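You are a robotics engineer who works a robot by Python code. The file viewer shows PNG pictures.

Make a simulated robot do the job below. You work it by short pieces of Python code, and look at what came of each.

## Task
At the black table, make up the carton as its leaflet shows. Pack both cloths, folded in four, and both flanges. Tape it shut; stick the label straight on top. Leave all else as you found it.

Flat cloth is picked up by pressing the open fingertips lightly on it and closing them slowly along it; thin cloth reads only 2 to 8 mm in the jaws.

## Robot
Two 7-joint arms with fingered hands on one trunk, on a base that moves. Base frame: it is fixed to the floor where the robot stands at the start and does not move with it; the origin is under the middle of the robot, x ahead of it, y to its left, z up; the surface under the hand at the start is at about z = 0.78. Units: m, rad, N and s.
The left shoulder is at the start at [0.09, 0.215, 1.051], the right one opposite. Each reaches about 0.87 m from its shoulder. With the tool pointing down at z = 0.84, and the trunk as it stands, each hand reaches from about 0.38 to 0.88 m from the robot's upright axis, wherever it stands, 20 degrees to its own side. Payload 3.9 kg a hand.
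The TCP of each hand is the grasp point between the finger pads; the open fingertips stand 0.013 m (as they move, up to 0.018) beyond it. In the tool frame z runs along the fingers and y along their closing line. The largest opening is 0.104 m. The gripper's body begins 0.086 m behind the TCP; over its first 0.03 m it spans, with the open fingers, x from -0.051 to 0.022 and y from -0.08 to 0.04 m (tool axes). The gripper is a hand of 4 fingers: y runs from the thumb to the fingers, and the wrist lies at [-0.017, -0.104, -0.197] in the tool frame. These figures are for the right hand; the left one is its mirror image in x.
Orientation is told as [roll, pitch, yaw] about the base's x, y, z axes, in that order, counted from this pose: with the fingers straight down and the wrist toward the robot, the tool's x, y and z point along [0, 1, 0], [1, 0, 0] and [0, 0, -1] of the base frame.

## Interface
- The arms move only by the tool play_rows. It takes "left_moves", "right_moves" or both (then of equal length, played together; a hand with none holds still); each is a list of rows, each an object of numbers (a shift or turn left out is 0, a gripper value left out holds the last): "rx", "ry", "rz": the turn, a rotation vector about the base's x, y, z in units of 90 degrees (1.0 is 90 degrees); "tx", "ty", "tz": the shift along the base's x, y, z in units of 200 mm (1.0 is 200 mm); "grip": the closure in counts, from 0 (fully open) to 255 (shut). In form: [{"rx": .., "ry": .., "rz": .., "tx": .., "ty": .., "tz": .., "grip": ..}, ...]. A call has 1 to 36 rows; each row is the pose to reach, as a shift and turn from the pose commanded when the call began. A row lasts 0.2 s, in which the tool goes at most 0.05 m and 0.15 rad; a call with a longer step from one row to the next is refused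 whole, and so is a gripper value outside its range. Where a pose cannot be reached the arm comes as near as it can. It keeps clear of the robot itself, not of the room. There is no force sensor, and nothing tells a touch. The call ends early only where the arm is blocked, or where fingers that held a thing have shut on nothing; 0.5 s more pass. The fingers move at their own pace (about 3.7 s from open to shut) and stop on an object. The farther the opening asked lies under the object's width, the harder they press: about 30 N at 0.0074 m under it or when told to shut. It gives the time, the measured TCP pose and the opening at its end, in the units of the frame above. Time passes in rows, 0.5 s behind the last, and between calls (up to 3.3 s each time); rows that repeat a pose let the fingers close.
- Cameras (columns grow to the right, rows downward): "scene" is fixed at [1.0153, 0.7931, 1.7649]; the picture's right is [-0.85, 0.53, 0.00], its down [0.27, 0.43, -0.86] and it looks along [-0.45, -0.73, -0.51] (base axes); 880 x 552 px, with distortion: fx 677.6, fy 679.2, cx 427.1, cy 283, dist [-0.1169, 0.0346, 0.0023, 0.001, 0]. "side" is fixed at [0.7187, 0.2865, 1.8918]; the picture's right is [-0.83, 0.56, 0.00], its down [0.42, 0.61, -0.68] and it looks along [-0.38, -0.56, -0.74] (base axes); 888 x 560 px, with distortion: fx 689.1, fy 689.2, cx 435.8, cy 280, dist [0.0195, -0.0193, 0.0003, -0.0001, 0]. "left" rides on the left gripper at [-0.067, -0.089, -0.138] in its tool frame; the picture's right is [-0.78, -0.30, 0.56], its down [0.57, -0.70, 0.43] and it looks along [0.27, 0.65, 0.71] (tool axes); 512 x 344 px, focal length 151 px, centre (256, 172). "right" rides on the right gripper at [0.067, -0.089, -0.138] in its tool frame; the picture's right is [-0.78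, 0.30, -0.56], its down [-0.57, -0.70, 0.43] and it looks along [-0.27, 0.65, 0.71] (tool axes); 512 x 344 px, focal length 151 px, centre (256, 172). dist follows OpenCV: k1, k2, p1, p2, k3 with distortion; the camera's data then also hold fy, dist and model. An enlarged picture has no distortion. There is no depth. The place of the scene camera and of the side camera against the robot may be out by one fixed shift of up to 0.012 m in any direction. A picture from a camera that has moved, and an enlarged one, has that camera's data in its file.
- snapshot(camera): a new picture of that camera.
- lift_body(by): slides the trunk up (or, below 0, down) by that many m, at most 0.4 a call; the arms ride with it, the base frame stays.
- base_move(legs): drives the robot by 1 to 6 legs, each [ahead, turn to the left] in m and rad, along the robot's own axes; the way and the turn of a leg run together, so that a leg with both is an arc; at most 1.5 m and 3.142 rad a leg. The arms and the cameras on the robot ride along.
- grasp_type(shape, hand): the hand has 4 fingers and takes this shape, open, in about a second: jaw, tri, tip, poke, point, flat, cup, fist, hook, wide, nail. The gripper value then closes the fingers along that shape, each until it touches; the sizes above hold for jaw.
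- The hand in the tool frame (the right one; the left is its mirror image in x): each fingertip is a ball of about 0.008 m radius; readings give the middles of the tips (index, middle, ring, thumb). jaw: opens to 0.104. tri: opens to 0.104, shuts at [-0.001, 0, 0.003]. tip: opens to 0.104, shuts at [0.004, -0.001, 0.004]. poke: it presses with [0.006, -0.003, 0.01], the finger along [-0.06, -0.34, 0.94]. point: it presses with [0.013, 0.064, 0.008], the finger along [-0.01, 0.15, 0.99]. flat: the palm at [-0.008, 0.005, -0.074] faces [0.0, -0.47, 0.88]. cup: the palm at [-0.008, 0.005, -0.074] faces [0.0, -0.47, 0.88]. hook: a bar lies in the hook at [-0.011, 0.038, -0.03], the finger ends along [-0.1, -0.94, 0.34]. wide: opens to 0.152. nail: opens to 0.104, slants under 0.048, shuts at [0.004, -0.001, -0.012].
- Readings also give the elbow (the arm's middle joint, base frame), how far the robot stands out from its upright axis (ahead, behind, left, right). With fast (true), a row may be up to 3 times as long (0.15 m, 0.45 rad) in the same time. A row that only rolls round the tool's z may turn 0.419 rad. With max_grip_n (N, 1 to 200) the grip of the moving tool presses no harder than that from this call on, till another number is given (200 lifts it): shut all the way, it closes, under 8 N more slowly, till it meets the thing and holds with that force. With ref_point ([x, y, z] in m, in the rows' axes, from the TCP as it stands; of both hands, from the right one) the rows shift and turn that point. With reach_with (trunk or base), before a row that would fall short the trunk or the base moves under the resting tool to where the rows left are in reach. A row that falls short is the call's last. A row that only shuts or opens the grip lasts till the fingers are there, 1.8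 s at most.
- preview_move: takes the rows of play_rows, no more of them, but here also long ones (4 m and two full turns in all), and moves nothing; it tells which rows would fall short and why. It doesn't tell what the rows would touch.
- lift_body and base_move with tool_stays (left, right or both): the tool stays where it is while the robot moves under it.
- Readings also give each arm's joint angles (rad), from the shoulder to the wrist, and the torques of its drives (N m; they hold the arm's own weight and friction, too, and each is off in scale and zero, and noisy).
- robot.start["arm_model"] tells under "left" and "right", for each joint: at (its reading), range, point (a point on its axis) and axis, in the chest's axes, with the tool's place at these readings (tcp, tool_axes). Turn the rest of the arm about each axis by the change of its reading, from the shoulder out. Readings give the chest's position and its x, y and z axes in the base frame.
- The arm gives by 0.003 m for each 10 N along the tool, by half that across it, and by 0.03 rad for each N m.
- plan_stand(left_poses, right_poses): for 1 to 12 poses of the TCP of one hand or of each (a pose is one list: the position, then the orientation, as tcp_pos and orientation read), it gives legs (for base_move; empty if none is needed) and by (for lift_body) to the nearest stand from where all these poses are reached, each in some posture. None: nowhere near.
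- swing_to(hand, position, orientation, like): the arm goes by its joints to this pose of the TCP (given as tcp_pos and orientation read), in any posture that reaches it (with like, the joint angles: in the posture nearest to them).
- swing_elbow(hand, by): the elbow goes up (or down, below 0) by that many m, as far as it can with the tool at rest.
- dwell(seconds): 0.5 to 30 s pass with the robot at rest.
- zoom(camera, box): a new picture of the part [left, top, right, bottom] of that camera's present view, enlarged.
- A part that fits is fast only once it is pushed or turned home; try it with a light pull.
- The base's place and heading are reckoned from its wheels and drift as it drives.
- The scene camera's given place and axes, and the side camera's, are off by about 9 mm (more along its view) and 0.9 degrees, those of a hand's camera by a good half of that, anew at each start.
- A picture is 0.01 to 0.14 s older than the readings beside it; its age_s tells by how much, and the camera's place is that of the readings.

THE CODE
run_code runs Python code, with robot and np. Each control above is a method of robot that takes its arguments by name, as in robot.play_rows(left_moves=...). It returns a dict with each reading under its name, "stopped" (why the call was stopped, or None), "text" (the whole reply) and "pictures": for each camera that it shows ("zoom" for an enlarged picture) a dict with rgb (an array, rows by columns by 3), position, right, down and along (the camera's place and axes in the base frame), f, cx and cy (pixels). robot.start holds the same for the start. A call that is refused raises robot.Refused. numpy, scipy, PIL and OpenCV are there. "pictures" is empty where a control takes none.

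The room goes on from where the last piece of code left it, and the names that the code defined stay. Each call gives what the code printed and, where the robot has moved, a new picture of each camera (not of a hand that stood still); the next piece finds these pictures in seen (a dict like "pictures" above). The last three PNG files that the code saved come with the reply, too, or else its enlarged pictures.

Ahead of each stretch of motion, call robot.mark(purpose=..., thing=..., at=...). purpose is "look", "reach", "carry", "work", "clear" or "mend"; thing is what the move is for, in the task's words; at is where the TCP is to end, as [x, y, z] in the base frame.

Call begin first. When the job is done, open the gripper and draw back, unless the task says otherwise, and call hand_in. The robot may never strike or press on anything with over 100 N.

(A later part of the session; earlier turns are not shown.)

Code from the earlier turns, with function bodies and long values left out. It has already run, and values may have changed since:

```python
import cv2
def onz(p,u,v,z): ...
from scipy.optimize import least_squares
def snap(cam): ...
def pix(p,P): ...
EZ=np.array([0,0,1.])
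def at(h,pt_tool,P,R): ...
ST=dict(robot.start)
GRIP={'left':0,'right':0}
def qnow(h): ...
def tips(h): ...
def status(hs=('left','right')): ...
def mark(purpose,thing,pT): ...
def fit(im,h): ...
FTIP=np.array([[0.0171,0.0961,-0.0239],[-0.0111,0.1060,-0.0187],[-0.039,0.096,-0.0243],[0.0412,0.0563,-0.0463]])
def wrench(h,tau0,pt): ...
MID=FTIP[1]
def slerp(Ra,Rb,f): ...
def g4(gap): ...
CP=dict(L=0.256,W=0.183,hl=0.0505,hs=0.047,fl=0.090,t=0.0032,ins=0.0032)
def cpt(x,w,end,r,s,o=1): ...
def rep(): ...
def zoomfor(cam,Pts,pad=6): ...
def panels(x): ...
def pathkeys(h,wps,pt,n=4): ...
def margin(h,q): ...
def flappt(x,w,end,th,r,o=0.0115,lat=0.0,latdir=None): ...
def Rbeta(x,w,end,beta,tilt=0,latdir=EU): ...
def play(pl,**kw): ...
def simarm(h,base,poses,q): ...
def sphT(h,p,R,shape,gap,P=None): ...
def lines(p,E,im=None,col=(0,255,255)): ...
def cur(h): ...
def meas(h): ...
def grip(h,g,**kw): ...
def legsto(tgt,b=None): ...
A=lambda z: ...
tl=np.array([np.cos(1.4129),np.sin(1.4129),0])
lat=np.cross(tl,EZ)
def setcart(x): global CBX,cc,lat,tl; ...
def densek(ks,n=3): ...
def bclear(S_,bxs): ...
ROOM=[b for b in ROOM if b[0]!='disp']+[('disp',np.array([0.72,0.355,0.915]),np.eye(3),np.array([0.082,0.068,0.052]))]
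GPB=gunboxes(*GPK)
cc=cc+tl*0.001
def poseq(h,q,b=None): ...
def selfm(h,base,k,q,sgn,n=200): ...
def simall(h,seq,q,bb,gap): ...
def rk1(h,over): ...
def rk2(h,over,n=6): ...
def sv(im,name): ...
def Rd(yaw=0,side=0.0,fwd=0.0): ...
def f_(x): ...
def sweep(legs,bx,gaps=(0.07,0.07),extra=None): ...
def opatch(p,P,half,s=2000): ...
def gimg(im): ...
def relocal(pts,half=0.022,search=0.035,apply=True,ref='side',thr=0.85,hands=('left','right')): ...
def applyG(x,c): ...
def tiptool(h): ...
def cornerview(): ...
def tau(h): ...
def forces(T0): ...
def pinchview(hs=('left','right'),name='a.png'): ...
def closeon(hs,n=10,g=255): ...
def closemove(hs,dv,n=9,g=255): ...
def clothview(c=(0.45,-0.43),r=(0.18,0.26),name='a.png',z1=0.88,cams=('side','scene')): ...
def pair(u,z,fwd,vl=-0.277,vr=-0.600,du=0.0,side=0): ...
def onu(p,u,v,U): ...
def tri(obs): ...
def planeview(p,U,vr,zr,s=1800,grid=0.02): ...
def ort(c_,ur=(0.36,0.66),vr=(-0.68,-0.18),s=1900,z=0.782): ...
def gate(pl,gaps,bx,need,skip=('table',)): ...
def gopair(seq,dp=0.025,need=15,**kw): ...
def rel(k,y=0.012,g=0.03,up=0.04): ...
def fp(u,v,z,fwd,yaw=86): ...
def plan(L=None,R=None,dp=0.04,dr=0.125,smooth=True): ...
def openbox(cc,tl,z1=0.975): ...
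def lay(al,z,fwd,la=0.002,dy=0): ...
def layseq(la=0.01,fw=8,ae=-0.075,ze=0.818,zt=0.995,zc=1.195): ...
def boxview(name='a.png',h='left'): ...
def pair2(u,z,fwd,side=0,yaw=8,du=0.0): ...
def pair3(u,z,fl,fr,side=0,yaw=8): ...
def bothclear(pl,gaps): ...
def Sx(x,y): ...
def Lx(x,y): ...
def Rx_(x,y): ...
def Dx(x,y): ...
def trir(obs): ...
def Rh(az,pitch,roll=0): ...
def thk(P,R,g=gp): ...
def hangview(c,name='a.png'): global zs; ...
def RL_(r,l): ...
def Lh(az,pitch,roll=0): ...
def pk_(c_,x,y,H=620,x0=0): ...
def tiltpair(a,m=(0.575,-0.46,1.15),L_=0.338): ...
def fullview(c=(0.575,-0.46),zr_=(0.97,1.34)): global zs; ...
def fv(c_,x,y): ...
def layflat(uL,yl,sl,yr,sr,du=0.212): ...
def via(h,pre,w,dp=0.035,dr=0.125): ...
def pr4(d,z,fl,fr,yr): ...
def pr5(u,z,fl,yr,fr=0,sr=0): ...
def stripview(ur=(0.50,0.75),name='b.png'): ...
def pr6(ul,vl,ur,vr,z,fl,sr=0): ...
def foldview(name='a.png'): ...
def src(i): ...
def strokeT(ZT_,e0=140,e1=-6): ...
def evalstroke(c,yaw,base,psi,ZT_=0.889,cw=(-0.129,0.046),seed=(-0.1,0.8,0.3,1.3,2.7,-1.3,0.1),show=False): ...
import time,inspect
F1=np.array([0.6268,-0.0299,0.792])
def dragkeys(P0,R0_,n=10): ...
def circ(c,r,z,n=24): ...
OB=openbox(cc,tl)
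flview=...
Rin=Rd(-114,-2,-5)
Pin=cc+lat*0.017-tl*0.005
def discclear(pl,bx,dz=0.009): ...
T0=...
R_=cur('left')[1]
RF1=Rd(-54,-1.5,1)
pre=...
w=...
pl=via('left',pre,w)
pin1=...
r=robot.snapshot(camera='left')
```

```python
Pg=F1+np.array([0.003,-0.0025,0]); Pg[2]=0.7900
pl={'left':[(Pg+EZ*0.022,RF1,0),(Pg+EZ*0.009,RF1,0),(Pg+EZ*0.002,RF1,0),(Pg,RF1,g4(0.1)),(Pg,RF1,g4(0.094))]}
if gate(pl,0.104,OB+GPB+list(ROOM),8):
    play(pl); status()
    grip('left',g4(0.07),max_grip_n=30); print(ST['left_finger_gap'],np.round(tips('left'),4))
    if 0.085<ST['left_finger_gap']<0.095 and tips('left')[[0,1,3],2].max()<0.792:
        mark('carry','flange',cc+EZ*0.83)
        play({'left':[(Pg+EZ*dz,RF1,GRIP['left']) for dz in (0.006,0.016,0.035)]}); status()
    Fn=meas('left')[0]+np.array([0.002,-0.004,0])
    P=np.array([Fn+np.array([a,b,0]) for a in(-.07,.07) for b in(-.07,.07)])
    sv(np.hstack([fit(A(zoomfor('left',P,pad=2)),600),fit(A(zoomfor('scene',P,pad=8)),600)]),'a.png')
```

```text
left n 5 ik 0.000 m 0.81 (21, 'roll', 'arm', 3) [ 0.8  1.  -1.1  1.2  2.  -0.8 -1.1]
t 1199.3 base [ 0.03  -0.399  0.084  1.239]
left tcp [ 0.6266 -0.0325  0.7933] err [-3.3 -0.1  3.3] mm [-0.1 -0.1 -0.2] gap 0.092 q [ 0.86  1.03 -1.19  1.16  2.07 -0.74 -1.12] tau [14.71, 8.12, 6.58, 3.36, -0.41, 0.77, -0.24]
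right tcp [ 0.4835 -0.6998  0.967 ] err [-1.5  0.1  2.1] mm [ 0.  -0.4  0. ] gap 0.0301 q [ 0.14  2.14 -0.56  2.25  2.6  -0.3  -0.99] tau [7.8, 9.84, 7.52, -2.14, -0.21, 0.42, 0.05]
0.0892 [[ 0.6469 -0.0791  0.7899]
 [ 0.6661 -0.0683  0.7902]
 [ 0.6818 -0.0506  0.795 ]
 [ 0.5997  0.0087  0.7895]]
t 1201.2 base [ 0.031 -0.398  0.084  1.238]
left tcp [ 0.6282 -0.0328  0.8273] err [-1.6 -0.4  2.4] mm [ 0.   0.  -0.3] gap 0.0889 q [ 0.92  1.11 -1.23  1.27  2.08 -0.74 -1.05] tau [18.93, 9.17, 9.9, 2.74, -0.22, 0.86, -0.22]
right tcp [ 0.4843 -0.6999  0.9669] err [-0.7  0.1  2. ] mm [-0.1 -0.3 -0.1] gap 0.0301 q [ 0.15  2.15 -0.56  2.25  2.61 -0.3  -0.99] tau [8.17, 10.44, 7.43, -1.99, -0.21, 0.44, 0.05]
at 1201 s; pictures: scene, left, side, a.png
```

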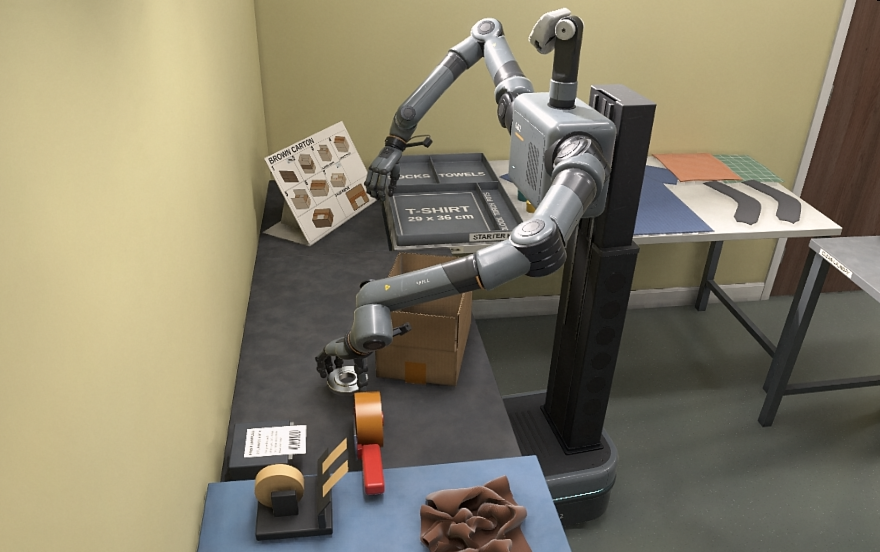

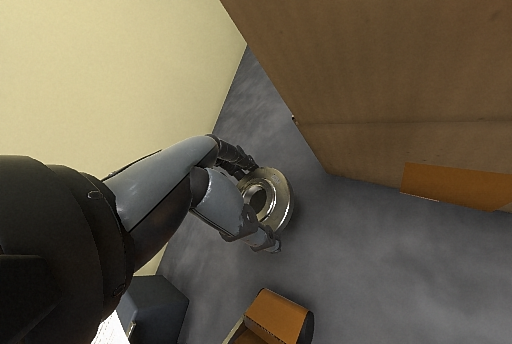

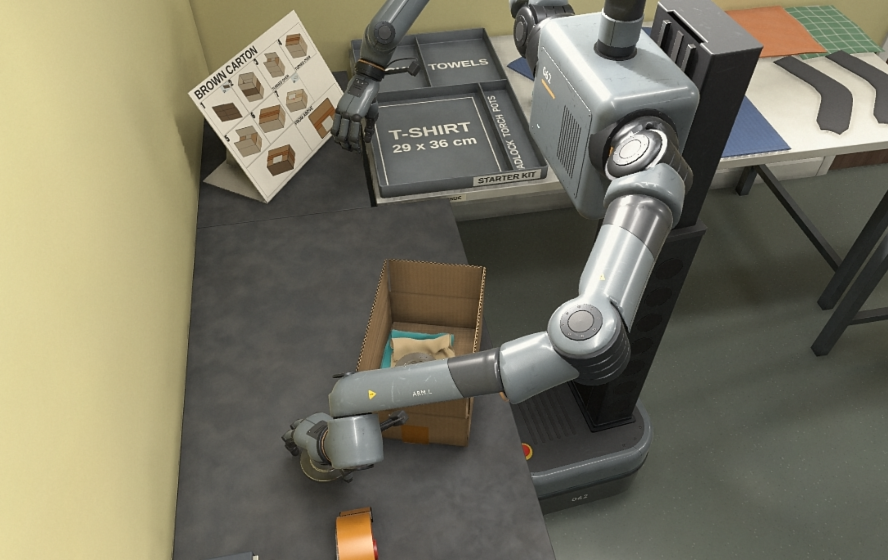

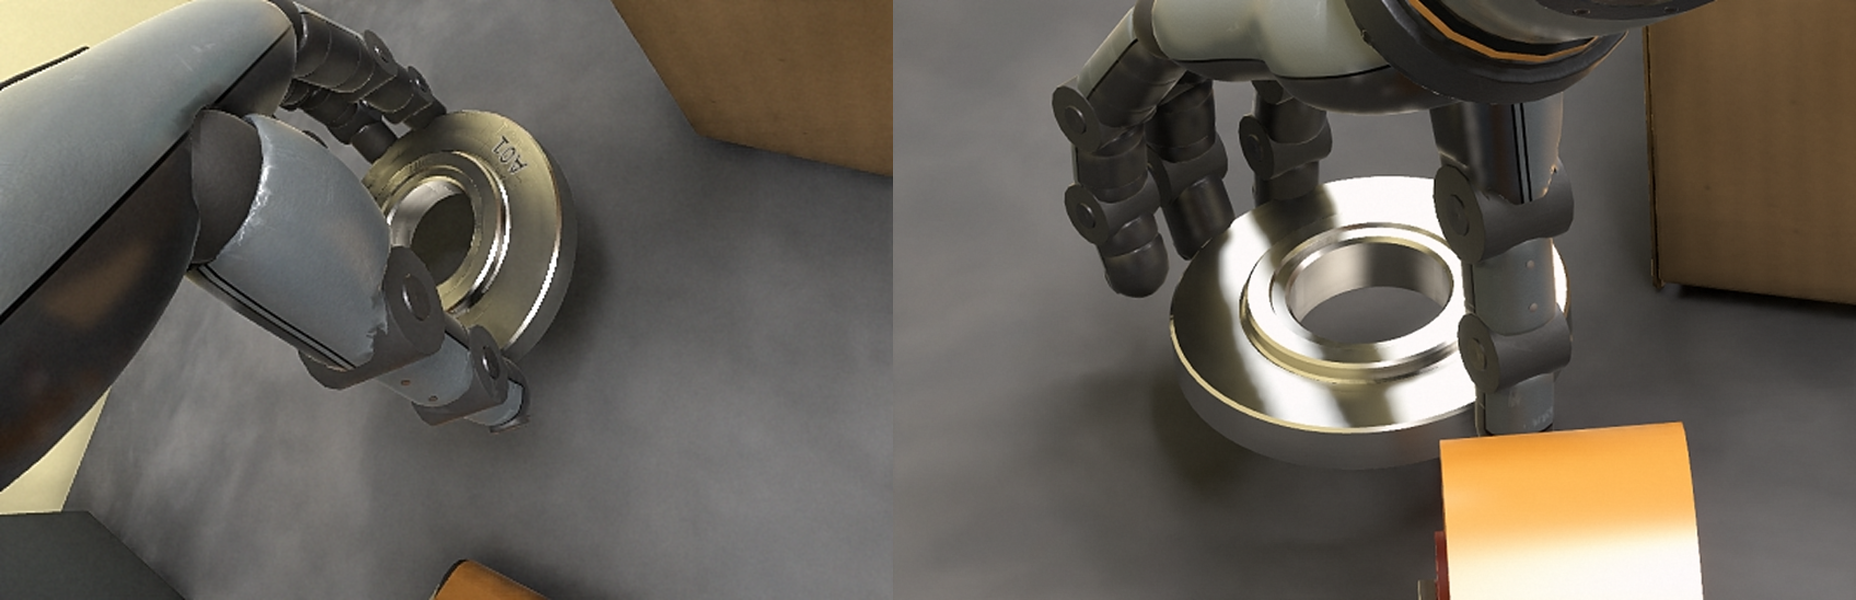

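```python
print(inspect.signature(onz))
c2=onz(pin1,304,219,0.813); print(c2,(c2-cc)@tl,(c2-cc)@lat, Pin)
p0=cur('left')[0]
w=[(p0+np.array([0,0,0.12]),Rd(-57,-1.5,1)),(np.array([0.58,-0.075,1.03]),Rd(-76,-1.5,0)),(Pin+lat*0.02+tl*0.02+EZ*1.03,Rd(-107,-2,-2)),(Pin+EZ*0.97,Rd(-113,-2,-3)),(Pin+EZ*0.852,Rd(-113,-2,-2))]
pl=plan(L=pathkeys('left',w,np.zeros(3)),dp=0.03)
print(discclear(pl,OB))
if gate(pl,0.09,OB+GPB+list(ROOM),8) and discclear(pl,OB)[0]>12:
    play(pl); status(); T0={'left':tau('left')}
    P=np.array([Pin+np.array([a,b,0.83]) for a in(-.07,.07) for b in(-.07,.07)])
    sv(np.hstack([fit(A(zoomfor('left',P,pad=2)),600),fit(A(zoomfor('side',P,pad=8)),600)]),'a.png')
```

```text
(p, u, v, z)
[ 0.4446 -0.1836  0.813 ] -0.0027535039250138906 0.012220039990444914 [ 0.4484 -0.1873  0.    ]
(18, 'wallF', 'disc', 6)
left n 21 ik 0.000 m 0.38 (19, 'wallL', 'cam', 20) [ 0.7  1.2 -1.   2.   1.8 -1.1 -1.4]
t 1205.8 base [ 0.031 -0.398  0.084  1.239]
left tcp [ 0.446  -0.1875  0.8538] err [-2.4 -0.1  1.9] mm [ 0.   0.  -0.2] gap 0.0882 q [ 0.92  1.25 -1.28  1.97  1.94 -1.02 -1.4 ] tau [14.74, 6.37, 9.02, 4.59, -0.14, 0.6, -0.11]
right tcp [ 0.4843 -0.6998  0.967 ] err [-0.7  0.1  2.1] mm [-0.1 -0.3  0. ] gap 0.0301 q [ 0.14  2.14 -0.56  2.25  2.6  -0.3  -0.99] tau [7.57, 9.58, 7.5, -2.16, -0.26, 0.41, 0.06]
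at 1206 s; pictures: scene, left, side, a.png
```

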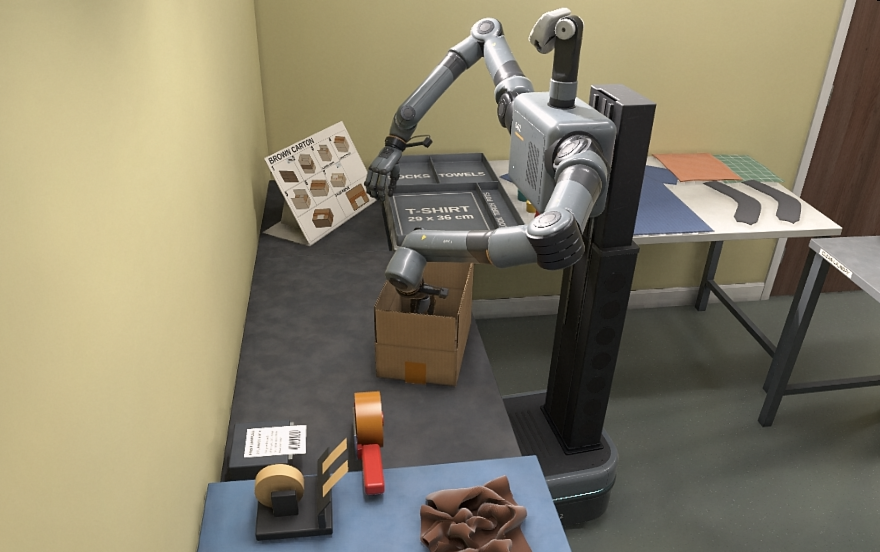

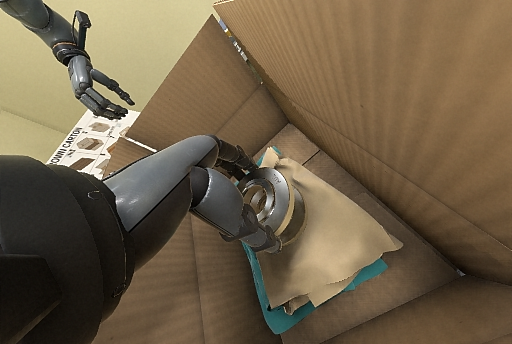

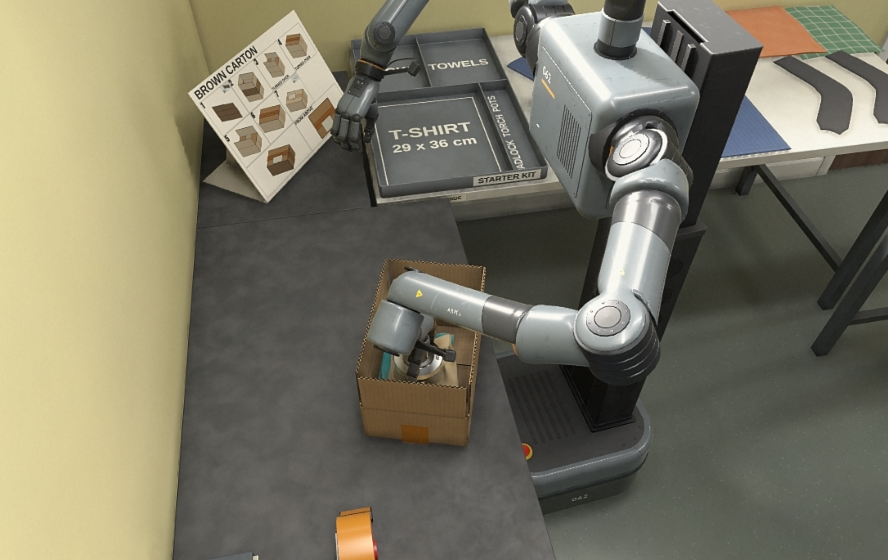

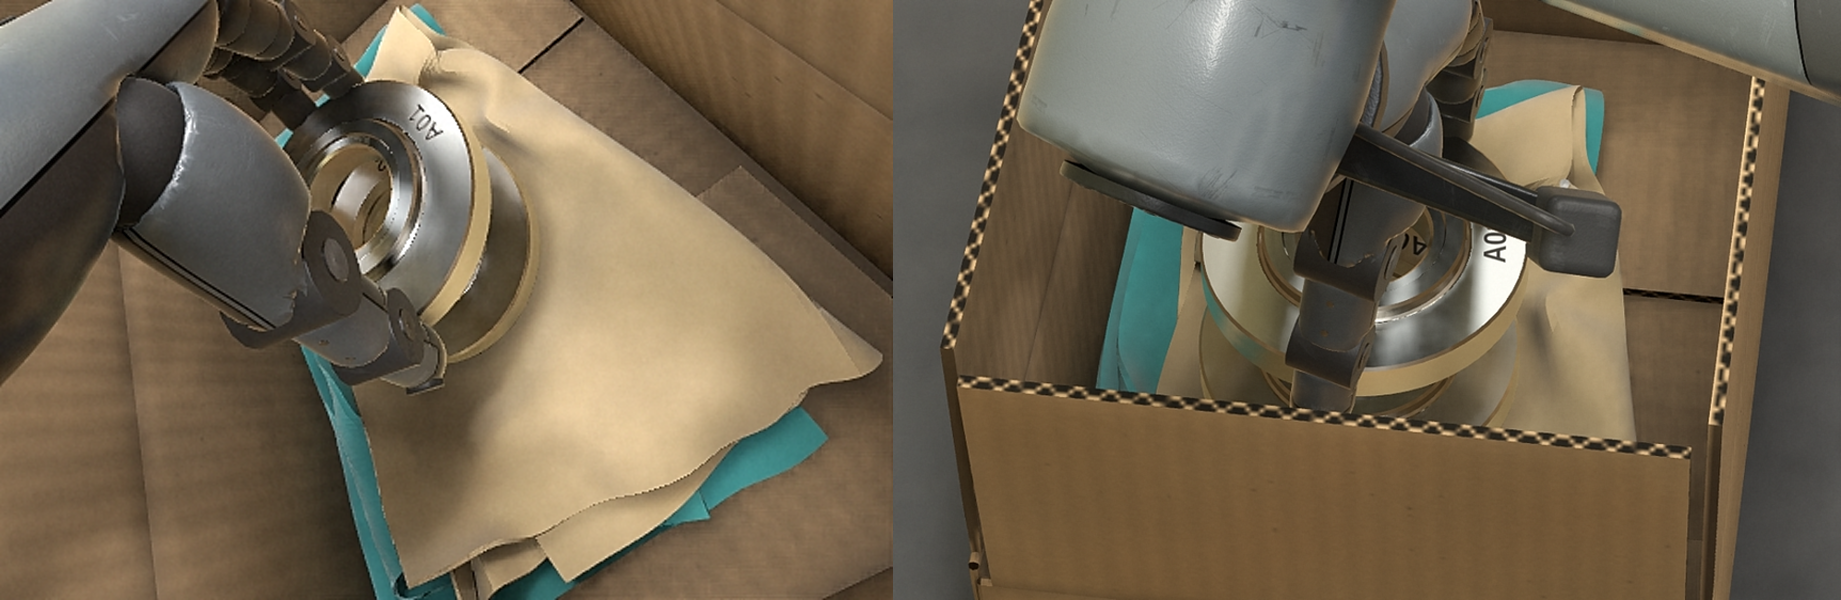

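```python
R_=Rd(-113,-2,-1); Pin2=Pin+lat*0.001
pl={'left':[(Pin2+EZ*z,R_,GRIP['left']) for z in (0.840,0.831,0.826)]}
if gate(pl,0.09,OB,6):
    play(pl); forces(T0)
    for z in (0.822,0.819):
        if wrench('left',T0['left'],meas('left')[0])[2]<-4: break
        play({'left':[(Pin2+EZ*z,R_,GRIP['left'])]}); forces(T0)
    sv(np.hstack([fit(A(zoomfor('left',P,pad=2)),600),fit(A(zoomfor('side',P,pad=8)),600)]),'a.png')
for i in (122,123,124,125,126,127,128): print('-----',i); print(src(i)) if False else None
```

```text
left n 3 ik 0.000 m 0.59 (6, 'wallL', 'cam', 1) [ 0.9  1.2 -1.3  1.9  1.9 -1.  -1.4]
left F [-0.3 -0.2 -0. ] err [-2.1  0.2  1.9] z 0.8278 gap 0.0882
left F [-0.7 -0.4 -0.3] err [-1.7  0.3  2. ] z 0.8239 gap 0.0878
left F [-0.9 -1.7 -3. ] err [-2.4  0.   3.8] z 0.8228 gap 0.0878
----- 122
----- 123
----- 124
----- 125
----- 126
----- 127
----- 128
at 1208 s; pictures: scene, left, side, a.png
```

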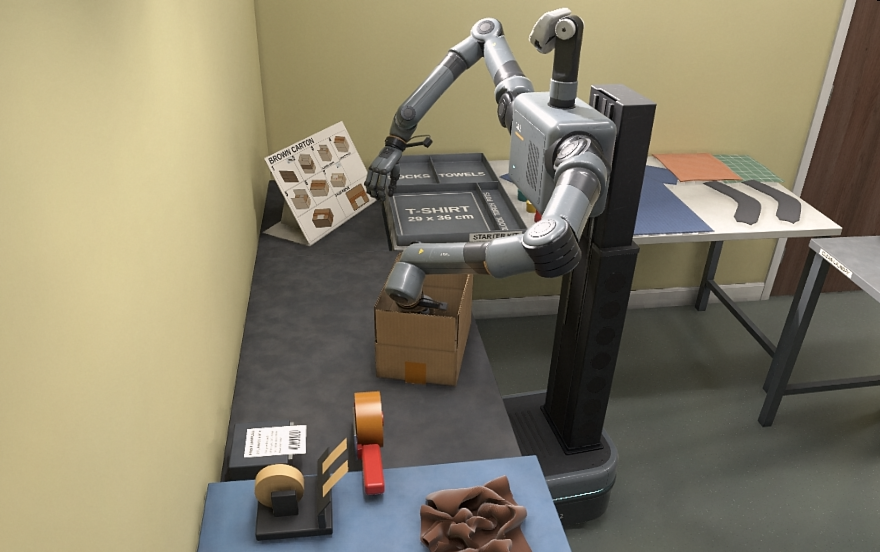

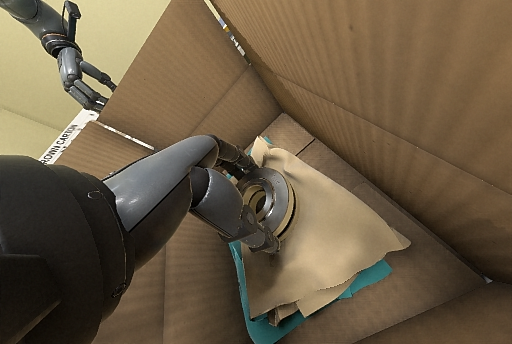

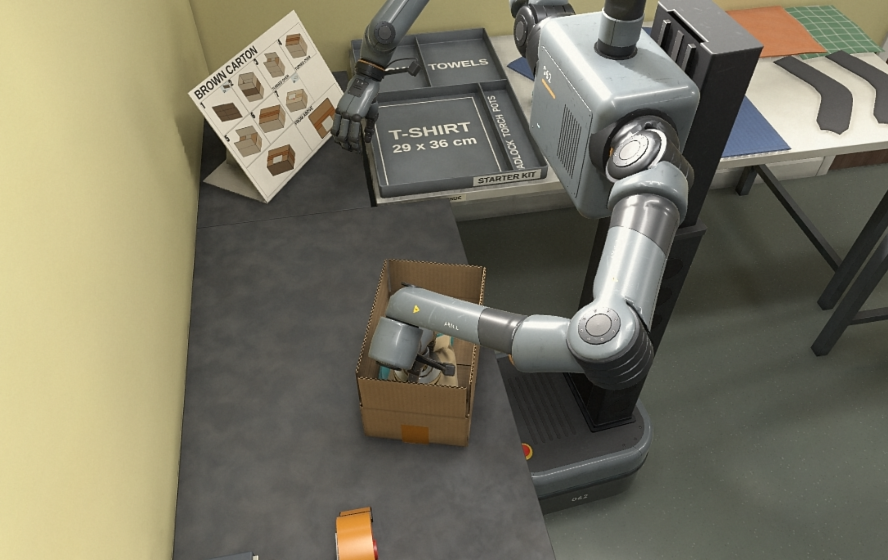

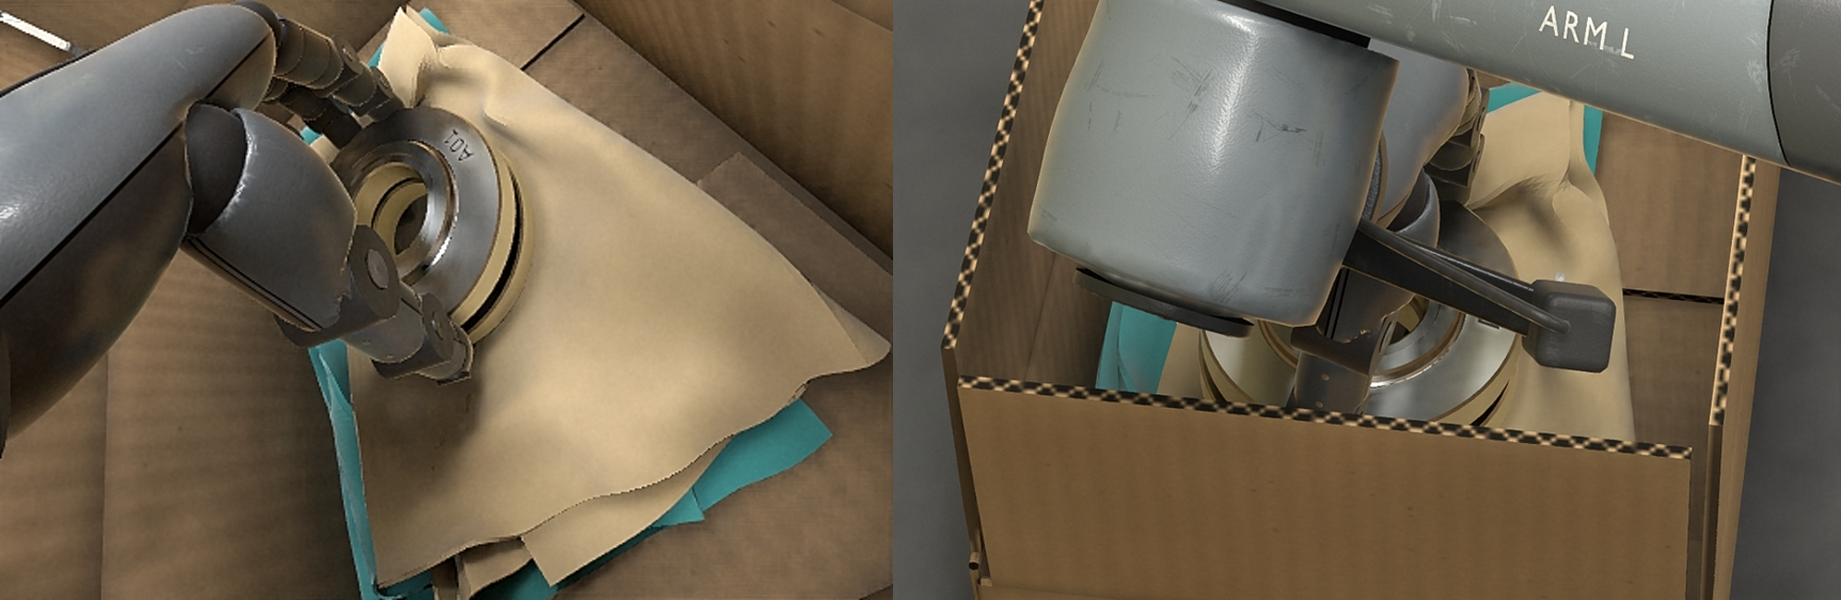

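```python
R_=cur('left')[1]
pre=[(Pin2+EZ*0.821,R_,g4(0.092)),(Pin2+EZ*0.822,R_,g4(0.098)),(Pin2+EZ*0.826,Rd(-113,-2,-2),g4(0.103)),(Pin2+EZ*0.84,Rd(-113,-2,-3),0),(Pin2+EZ*0.87,Rd(-113,-2,-3),0),(Pin2+EZ*0.91,Rd(-113,-2,-3),0)]
w=[(Pin2+EZ*0.98,Rd(-111,-2,-2),0),(Pin2+tl*0.02+EZ*1.045,Rd(-100,-2,0),0)]
pl=via('left',pre,w)
if gate({'left':pl['left'][2:]},0.104,OB+GPB+list(ROOM),6):
    mark('clear','flange',w[-1][0]); play(pl); status()
    P=np.array([cc+tl*a+lat*b+EZ*0.81 for a in(-.13,.13) for b in(-.09,.09)])
    zl=zoomfor('left',P,pad=2); zs=zoomfor('side',P,pad=2)
    sv(np.hstack([cv2.resize(A(zl),None,fx=2,fy=2,interpolation=cv2.INTER_CUBIC)]),'a.png'); sv(A(zs),'b.png'); print(A(zl).shape,A(zs).shape,CP)
```

```text
left n 9 ik 0.000 m 0.37 (8, 'wallL', 'cam', 0) [ 1.   1.6 -0.9  2.1  2.2 -1.2 -1.1]
t 1211.0 base [ 0.03  -0.399  0.084  1.24 ]
left tcp [ 0.4536 -0.1698  1.0476] err [-2.4 -1.1  2.6] mm [-0.1 -0.3  0.1] gap 0.1022 q [ 1.1   1.59 -1.02  2.15  2.28 -1.16 -1.15] tau [12.05, 4.94, 7.04, 0.83, -0.39, 0.6, -0.27]
right tcp [ 0.4839 -0.7     0.967 ] err [-1.1 -0.   2.1] mm [ 0.  -0.4  0. ] gap 0.0301 q [ 0.14  2.14 -0.56  2.25  2.6  -0.3  -0.99] tau [7.75, 10.58, 7.57, -1.86, -0.24, 0.45, 0.06]
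(344, 512, 3) (562, 888, 3) {'L': 0.257, 'W': 0.1805, 'hl': 0.051, 'hs': 0.0475, 'fl': 0.0895, 't': 0.0032, 'ins': 0.0035}
at 1211 s; pictures: scene, left, side, a.png, b.png
```

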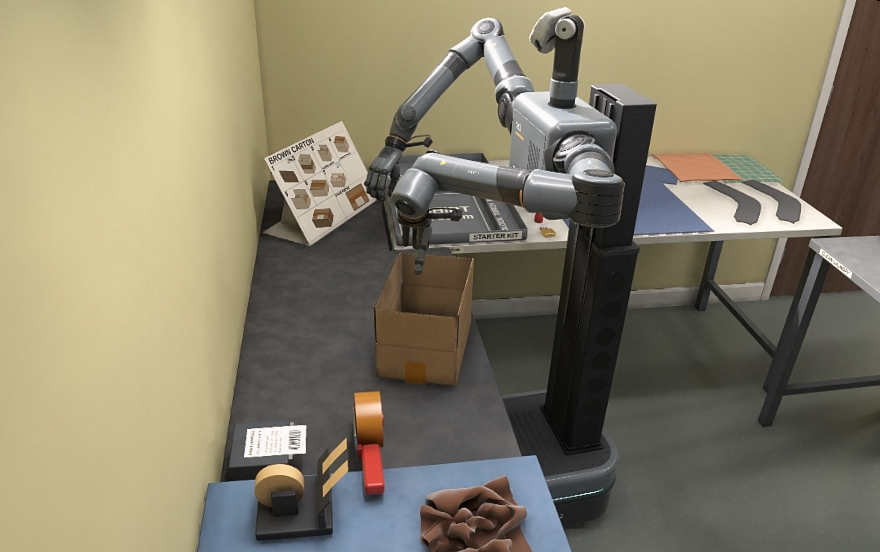

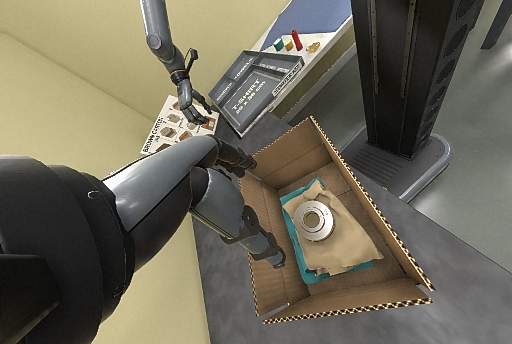

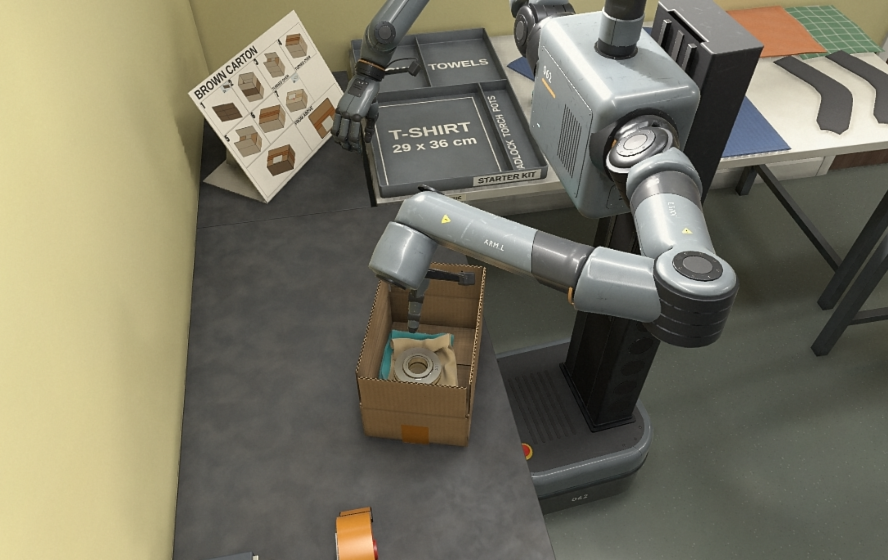

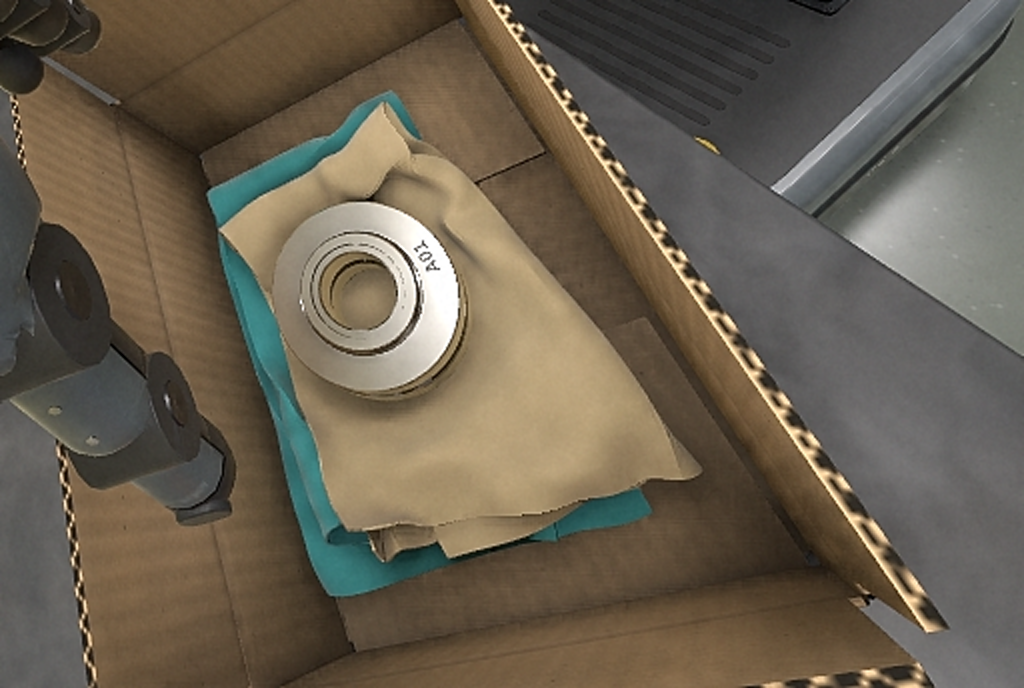

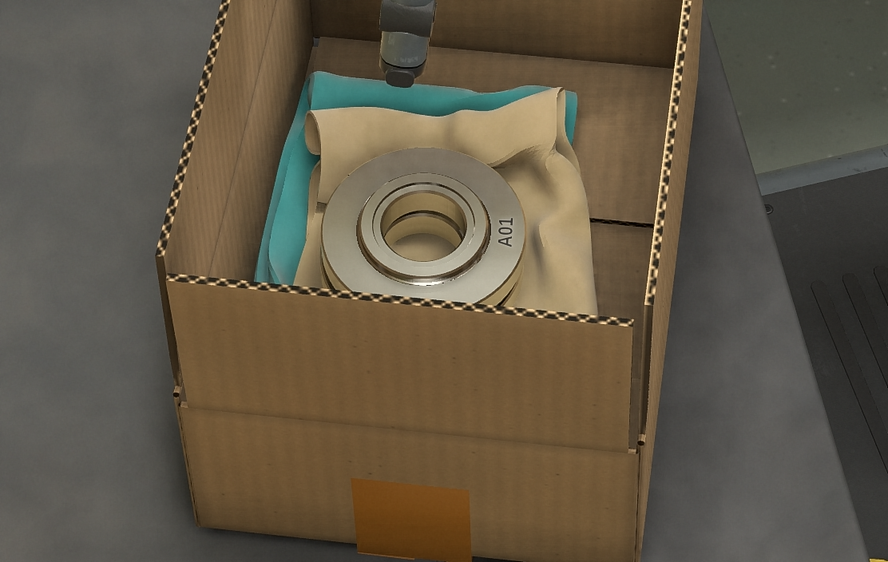

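```python
def cal(P): return np.round([(P-cc)@tl,(P-cc)@lat,P[2]],4)
for nm,a,b_ in (('beige near R',(385,103),(560,88)),('beige far R',(220,230),(312,111)),('teal near R',(393,91),(575,92)),('teal far R',(208,190),(314,72)),('hub',(360,290),(423,223)),('inner corner far R',(201,154),(316,39))):
    r=tri([(zl,a[0]/2,a[1]/2),(zs,*b_)]); r=r[0] if isinstance(r,tuple) else r
    print(nm,cal(np.array(r)))
for nm,a in (('beige near L',(701,472)),('beige far L',(347,530)),('teal far L',(330,596)),('teal near L',(650,514))):
    print(nm,cal(onz(zl,a[0]/2,a[1]/2,0.793)),cal(onz(zl,a[0]/2,a[1]/2,0.805)))
print(MID,FTIP)
```

```text
(obs)
beige near R [-0.1016 -0.0309  0.8085]
beige far R [-0.0727  0.0812  0.8082]
teal near R [-0.1176 -0.0358  0.7862]
teal far R [-0.1071  0.0878  0.7923]
hub [-0.0125  0.0178  0.8164]
inner corner far R [-0.1475  0.096   0.7656]
beige near L [ 0.0872 -0.0743  0.793 ] [ 0.0873 -0.0742  0.805 ]
beige far L [0.0804 0.0687 0.793 ] [0.0807 0.0644 0.805 ]
teal far L [0.1031 0.0862 0.793 ] [0.1027 0.0814 0.805 ]
teal near L [ 0.0967 -0.0511  0.793 ] [ 0.0965 -0.0517  0.805 ]
[-0.0111  0.106  -0.0187] [[ 0.0171  0.0961 -0.0239]
 [-0.0111  0.106  -0.0187]
 [-0.039   0.096  -0.0243]
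 [ 0.0412  0.0563 -0.0463]]
at 1211 s; pictures: none, as the robot has not moved
```

```python
X=np.r_[cc[0],cc[1],0.835,0,0,np.radians(70.8-180),np.pi/2,np.zeros(4),np.full(4,np.pi/2)]
def xedges(x):
    E=[]
    for w in range(4):
        E+=[(cpt(x,w,'N',1,0),cpt(x,w,'N',1,1)),(cpt(x,w,'N',0,0),cpt(x,w,'N',1,0)),(cpt(x,w,'N',0,1),cpt(x,w,'N',1,1)),(cpt(x,w,'N',0,0),cpt(x,w,'N',0,1)),(cpt(x,w,'F',-1,0),cpt(x,w,'F',-1,1)),(cpt(x,w,'F',-1,0),cpt(x,w,'N',-1,0))]
    return E
P=np.array([cc+tl*a+lat*b+EZ*z for a in(-.135,.135) for b in(-.1,.1) for z in (0.78,0.98)])
zs=zoomfor('side',P,pad=2); zc_=zoomfor('scene',P,pad=2)
up2=lambda im:cv2.resize(im,None,fx=2,fy=2,interpolation=cv2.INTER_CUBIC)
sv(up2(lines(zs,xedges(X))[:,200:700]),'a.png'); sv(up2(lines(zc_,xedges(X))[:,200:700]),'b.png')
print([(b[0],np.round(b[1],2),np.round(b[3],2)) for b in list(ROOM)+GPB])
```

```text
[('table', array([ 0.59, -0.24,  0.69]), array([0.3 , 0.48, 0.09])), ('wall', array([1.04, 0.  , 1.  ]), array([0.16, 2.  , 1.  ])), ('blue', array([0.59, 0.74, 0.73]), array([0.29, 0.46, 0.13])), ('white', array([-0.28, -1.  ,  0.72]), array([0.72, 0.31, 0.12])), ('leaf', array([ 0.66, -0.94,  0.92]), array([0.22, 0.16, 0.01])), ('lab', array([0.81, 0.18, 0.82]), array([0.06, 0.06, 0.04])), ('brown', array([0.44, 0.45, 0.88]), array([0.09, 0.12, 0.02])), ('label', array([0.77, 0.17, 0.86]), array([0.06, 0.04, 0.  ])), ('disp', array([0.72, 0.36, 0.92]), array([0.08, 0.07, 0.05])), ('handle', array([0.6 , 0.28, 0.87]), array([0.06, 0.01, 0.02])), ('roll', array([0.6 , 0.16, 0.87]), array([0.05, 0.05, 0.03])), ('plate', array([0.63, 0.15, 0.85]), array([0.08, 0.04, 0.  ]))]
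at 1211 s; pictures: a.png, b.png
```

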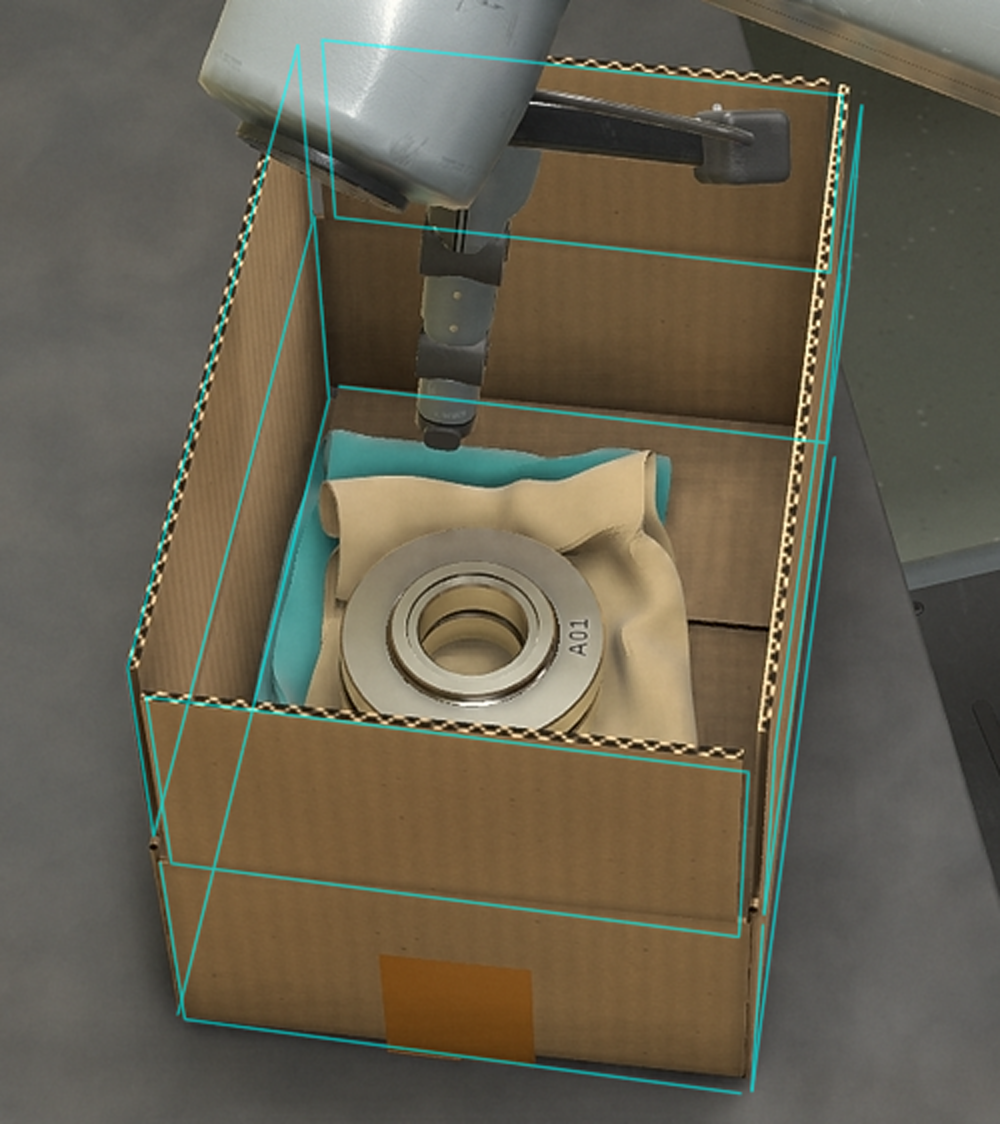

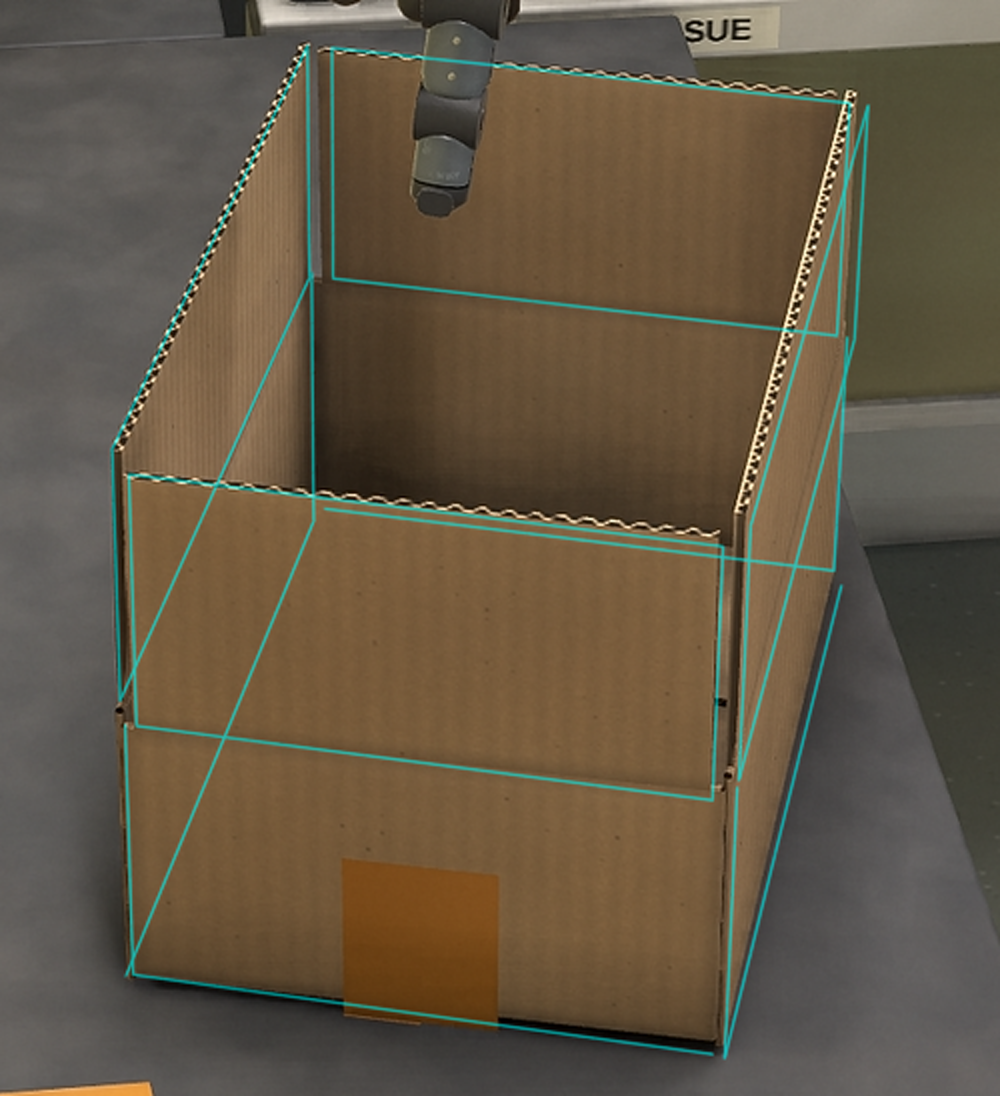

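```python
pk2=[(zs,146,700,(3,'N',1,0)),(zs,741,757,(3,'N',1,1)),(zs,738,919,(3,'N',0,1)),(zs,184,1018,(3,'F',-1,0)),(zs,742,1075,(3,'F',-1,1)),(zs,132,667,(2,'N',1,1)),(zs,767,730,(0,'N',1,0)),(zs,849,88,(0,'N',1,1)),(zs,828,80,(1,'N',1,0)),
(zc_,127,478,(3,'N',1,0)),(zc_,717,537,(3,'N',1,1)),(zc_,130,974,(3,'F',-1,0)),(zc_,715,1040,(3,'F',-1,1)),(zc_,116,448,(2,'N',1,1)),(zc_,303,45,(2,'N',1,0)),(zc_,742,512,(0,'N',1,0)),(zc_,855,93,(0,'N',1,1)),(zc_,836,92,(1,'N',1,0)),(zc_,320,48,(1,'N',1,1))]
idx=[0,1,2,5,6,7,8,9,10]
def f_(y):
    x=X.copy(); x[idx]=y; r=[]
    for p,u,v,a in pk2:
        Pp_=cpt(x,*a); uu,vv=pix(p,Pp_[None]); sc=((Pp_-p['position'])@p['along'])/p['f']*1000; r+=[(uu[0]-(200+u/2))*sc,(vv[0]-v/2)*sc]
    return np.r_[r,y[5:]*20]
s=least_squares(f_,X[idx]); X[idx]=s.x; print(np.round(X[:3],4),np.degrees(X[5:11]).round(1),np.round(s.fun,1))
setcart([X[0],X[1],X[5]+np.pi]); OB=openbox(cc,tl); print(cc,tl)
bS=np.r_[(cc+lat*-0.56+tl*0.10)[:2],np.arctan2(tl[1],tl[0])-np.radians(86),1.12]; print(bS,np.degrees(bS[2]))
print(evalstroke(cc,np.degrees(np.arctan2(tl[1],tl[0])),bS,125)[0])
lg=legsto(bS); print(lg)
print(robot.start.keys()); print({k:ST[k] for k in ST if 'stand' in k or 'out' in k})
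```

```text
[ 0.4352 -0.1811  0.8346] [-108.5   91.2    0.8    0.2    1.5   -1. ] [-1.1 -0.1  1.5  0.2 -0.1 -0.3 -0.8 -0.2 -0.7 -0.1 -0.   0.   0.5 -0.6 -0.8  0.3  0.9  0.2 -0.7 -0.4  1.4  0.1 -0.  -0.1 -0.8  0.1  0.1  0.3 -0.2
 -0.   0.9  0.2 -0.5  0.5  0.9  0.4 -0.3 -0.5  0.3  0.1  0.5 -0.4]
[ 0.4352 -0.1811  0.    ] [0.3175 0.9483 0.    ]
[-0.064   0.0915 -0.2533  1.12  ] -14.511485014129214
('ik 0.000 m 0.18', (17, 'table', 'palm', 2), (13, 'table'), 132)
[[-0.0815548573861123, -1.666543898580327], [-0.3805893344685241, 0.0], [-0.0815548573861123, 1.3293969785677013]]
dict_keys(['stopped', 'text', 't', 'left_tcp_pos', 'left_orientation', 'left_finger_gap', 'left_shape', 'left_fingertips', 'left_joint angles', 'left_joint torques', 'left_elbow', 'right_tcp_pos', 'right_orientation', 'right_finger_gap', 'right_shape', 'right_fingertips', 'right_joint angles', 'right_joint torques', 'right_elbow', 'trunk travel left (down, up)', 'robot x, y, heading', 'stands out', 'chest position', 'chest axes', 'pictures', 'arm_model'])
{'stands out': [0.53, 0.24, 0.56, 0.55], "left joints allow a turn about the tool's z of": [2.443, -0.873], "right joints allow a turn about the tool's z of": [0.524, -3.142], 'left hand out of reach, approached as far as the arm can': "row 5 (row 5: the arm would meet the robot's body; short by 0.024 m and 0.0 rad)"}
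at 1211 s; pictures: none, as the robot has not moved
```

```python
print(sweep(lg,OB+GPB+list(ROOM),gaps=(0.104,0.03)))
SH={'left':'flat','right':'flat'}
def fk2(h,w,th,r,be,o=0.0115,tilt=-4): return (flappt(X,w,'N',th,r,o,lat=-0.004,latdir=lat),Rbeta(X,w,'N',be,tilt,latdir=lat),0)
ths=(0,15,30,50,70,90,110,130,145,157)
def shortkeys(h,w,tilt=-4): return [at(h,MID,*fk2(h,w,t,np.interp(t,(0,60,157),(0.068,0.066,0.062)),np.interp(t,(0,60,157),(5,25,34)),0.0115+(0.012 if t==0 else 0),tilt)[:2])+(0,) for t in ths]
for zc in (1.24,1.12):
    base=np.r_[bS[:3],zc]
    for h,w in (('left',3),('right',1)):
        ks=shortkeys(h,w); p0,R0_=poseq(h,qnow(h),base)
        pre=densek([(p0,R0_),(ks[0][0]*0.6+p0*0.4+EZ*0.06,slerp(R0_,ks[0][1],0.7)),ks[0][:2]],8)
        rs=simarm(h,base,pre+[k[:2] for k in ks],qnow(h))
        n=len(pre)
        cl=min(bclear(sphT(h,*k[:2],'flat',0.1,r[3]),[b for b in panels(X) if b[0] not in('N1','N3')]+GPB+list(ROOM))+(i,) for i,(k,r) in enumerate(zip(ks,rs[n:])))
        print(zc,h,'ik %.3f m %.2f'%(max(r[1] for r in rs),min(margin(h,r[0]) for r in rs)),cl,np.round(rs[n][0],1),np.round(rs[-1][0],1),np.round(p0,3),np.round(ks[0][0],3))
```

```text
[(43, 'wallR', 'f0', 'right'), (60, 'wallN', 'f0', 'left'), (60, 'wallN', 'f0', 'left')]
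1.24 left ik 0.016 m 0.05 (23, 'W3', 'f1', 9) [ 1.7  1.  -2.1  1.7 -0.   0.6 -1.9] [ 1.8  0.4 -2.2  1.3 -0.6  0.5 -1.1] [0.411 0.171 1.047] [ 0.475 -0.063  1.055]
1.24 right ik 0.000 m 0.26 (23, 'W1', 'f1', 9) [ 0.4  1.4 -0.3  1.7  2.2 -1.3  1.9] [ 0.7  1.1 -0.9  1.9  1.4 -1.2  2.4] [ 0.267 -0.348  0.97 ] [ 0.396 -0.299  1.055]
1.12 left ik 0.035 m 0.05 (23, 'W3', 'f1', 9) [ 2.1  1.1 -2.3  1.7  0.1  0.7 -1.7] [ 2.   0.6 -2.1  1.4 -0.6  0.7 -1. ] [0.411 0.171 0.927] [ 0.475 -0.063  1.055]
1.12 right ik 0.000 m 0.26 (23, 'W1', 'f1', 9) [ 0.5  1.5 -0.2  1.7  2.3 -1.4  2. ] [ 0.9  1.3 -0.8  2.   1.6 -1.3  2.5] [ 0.267 -0.348  0.85 ] [ 0.396 -0.299  1.055]
at 1211 s; pictures: none, as the robot has not moved
```

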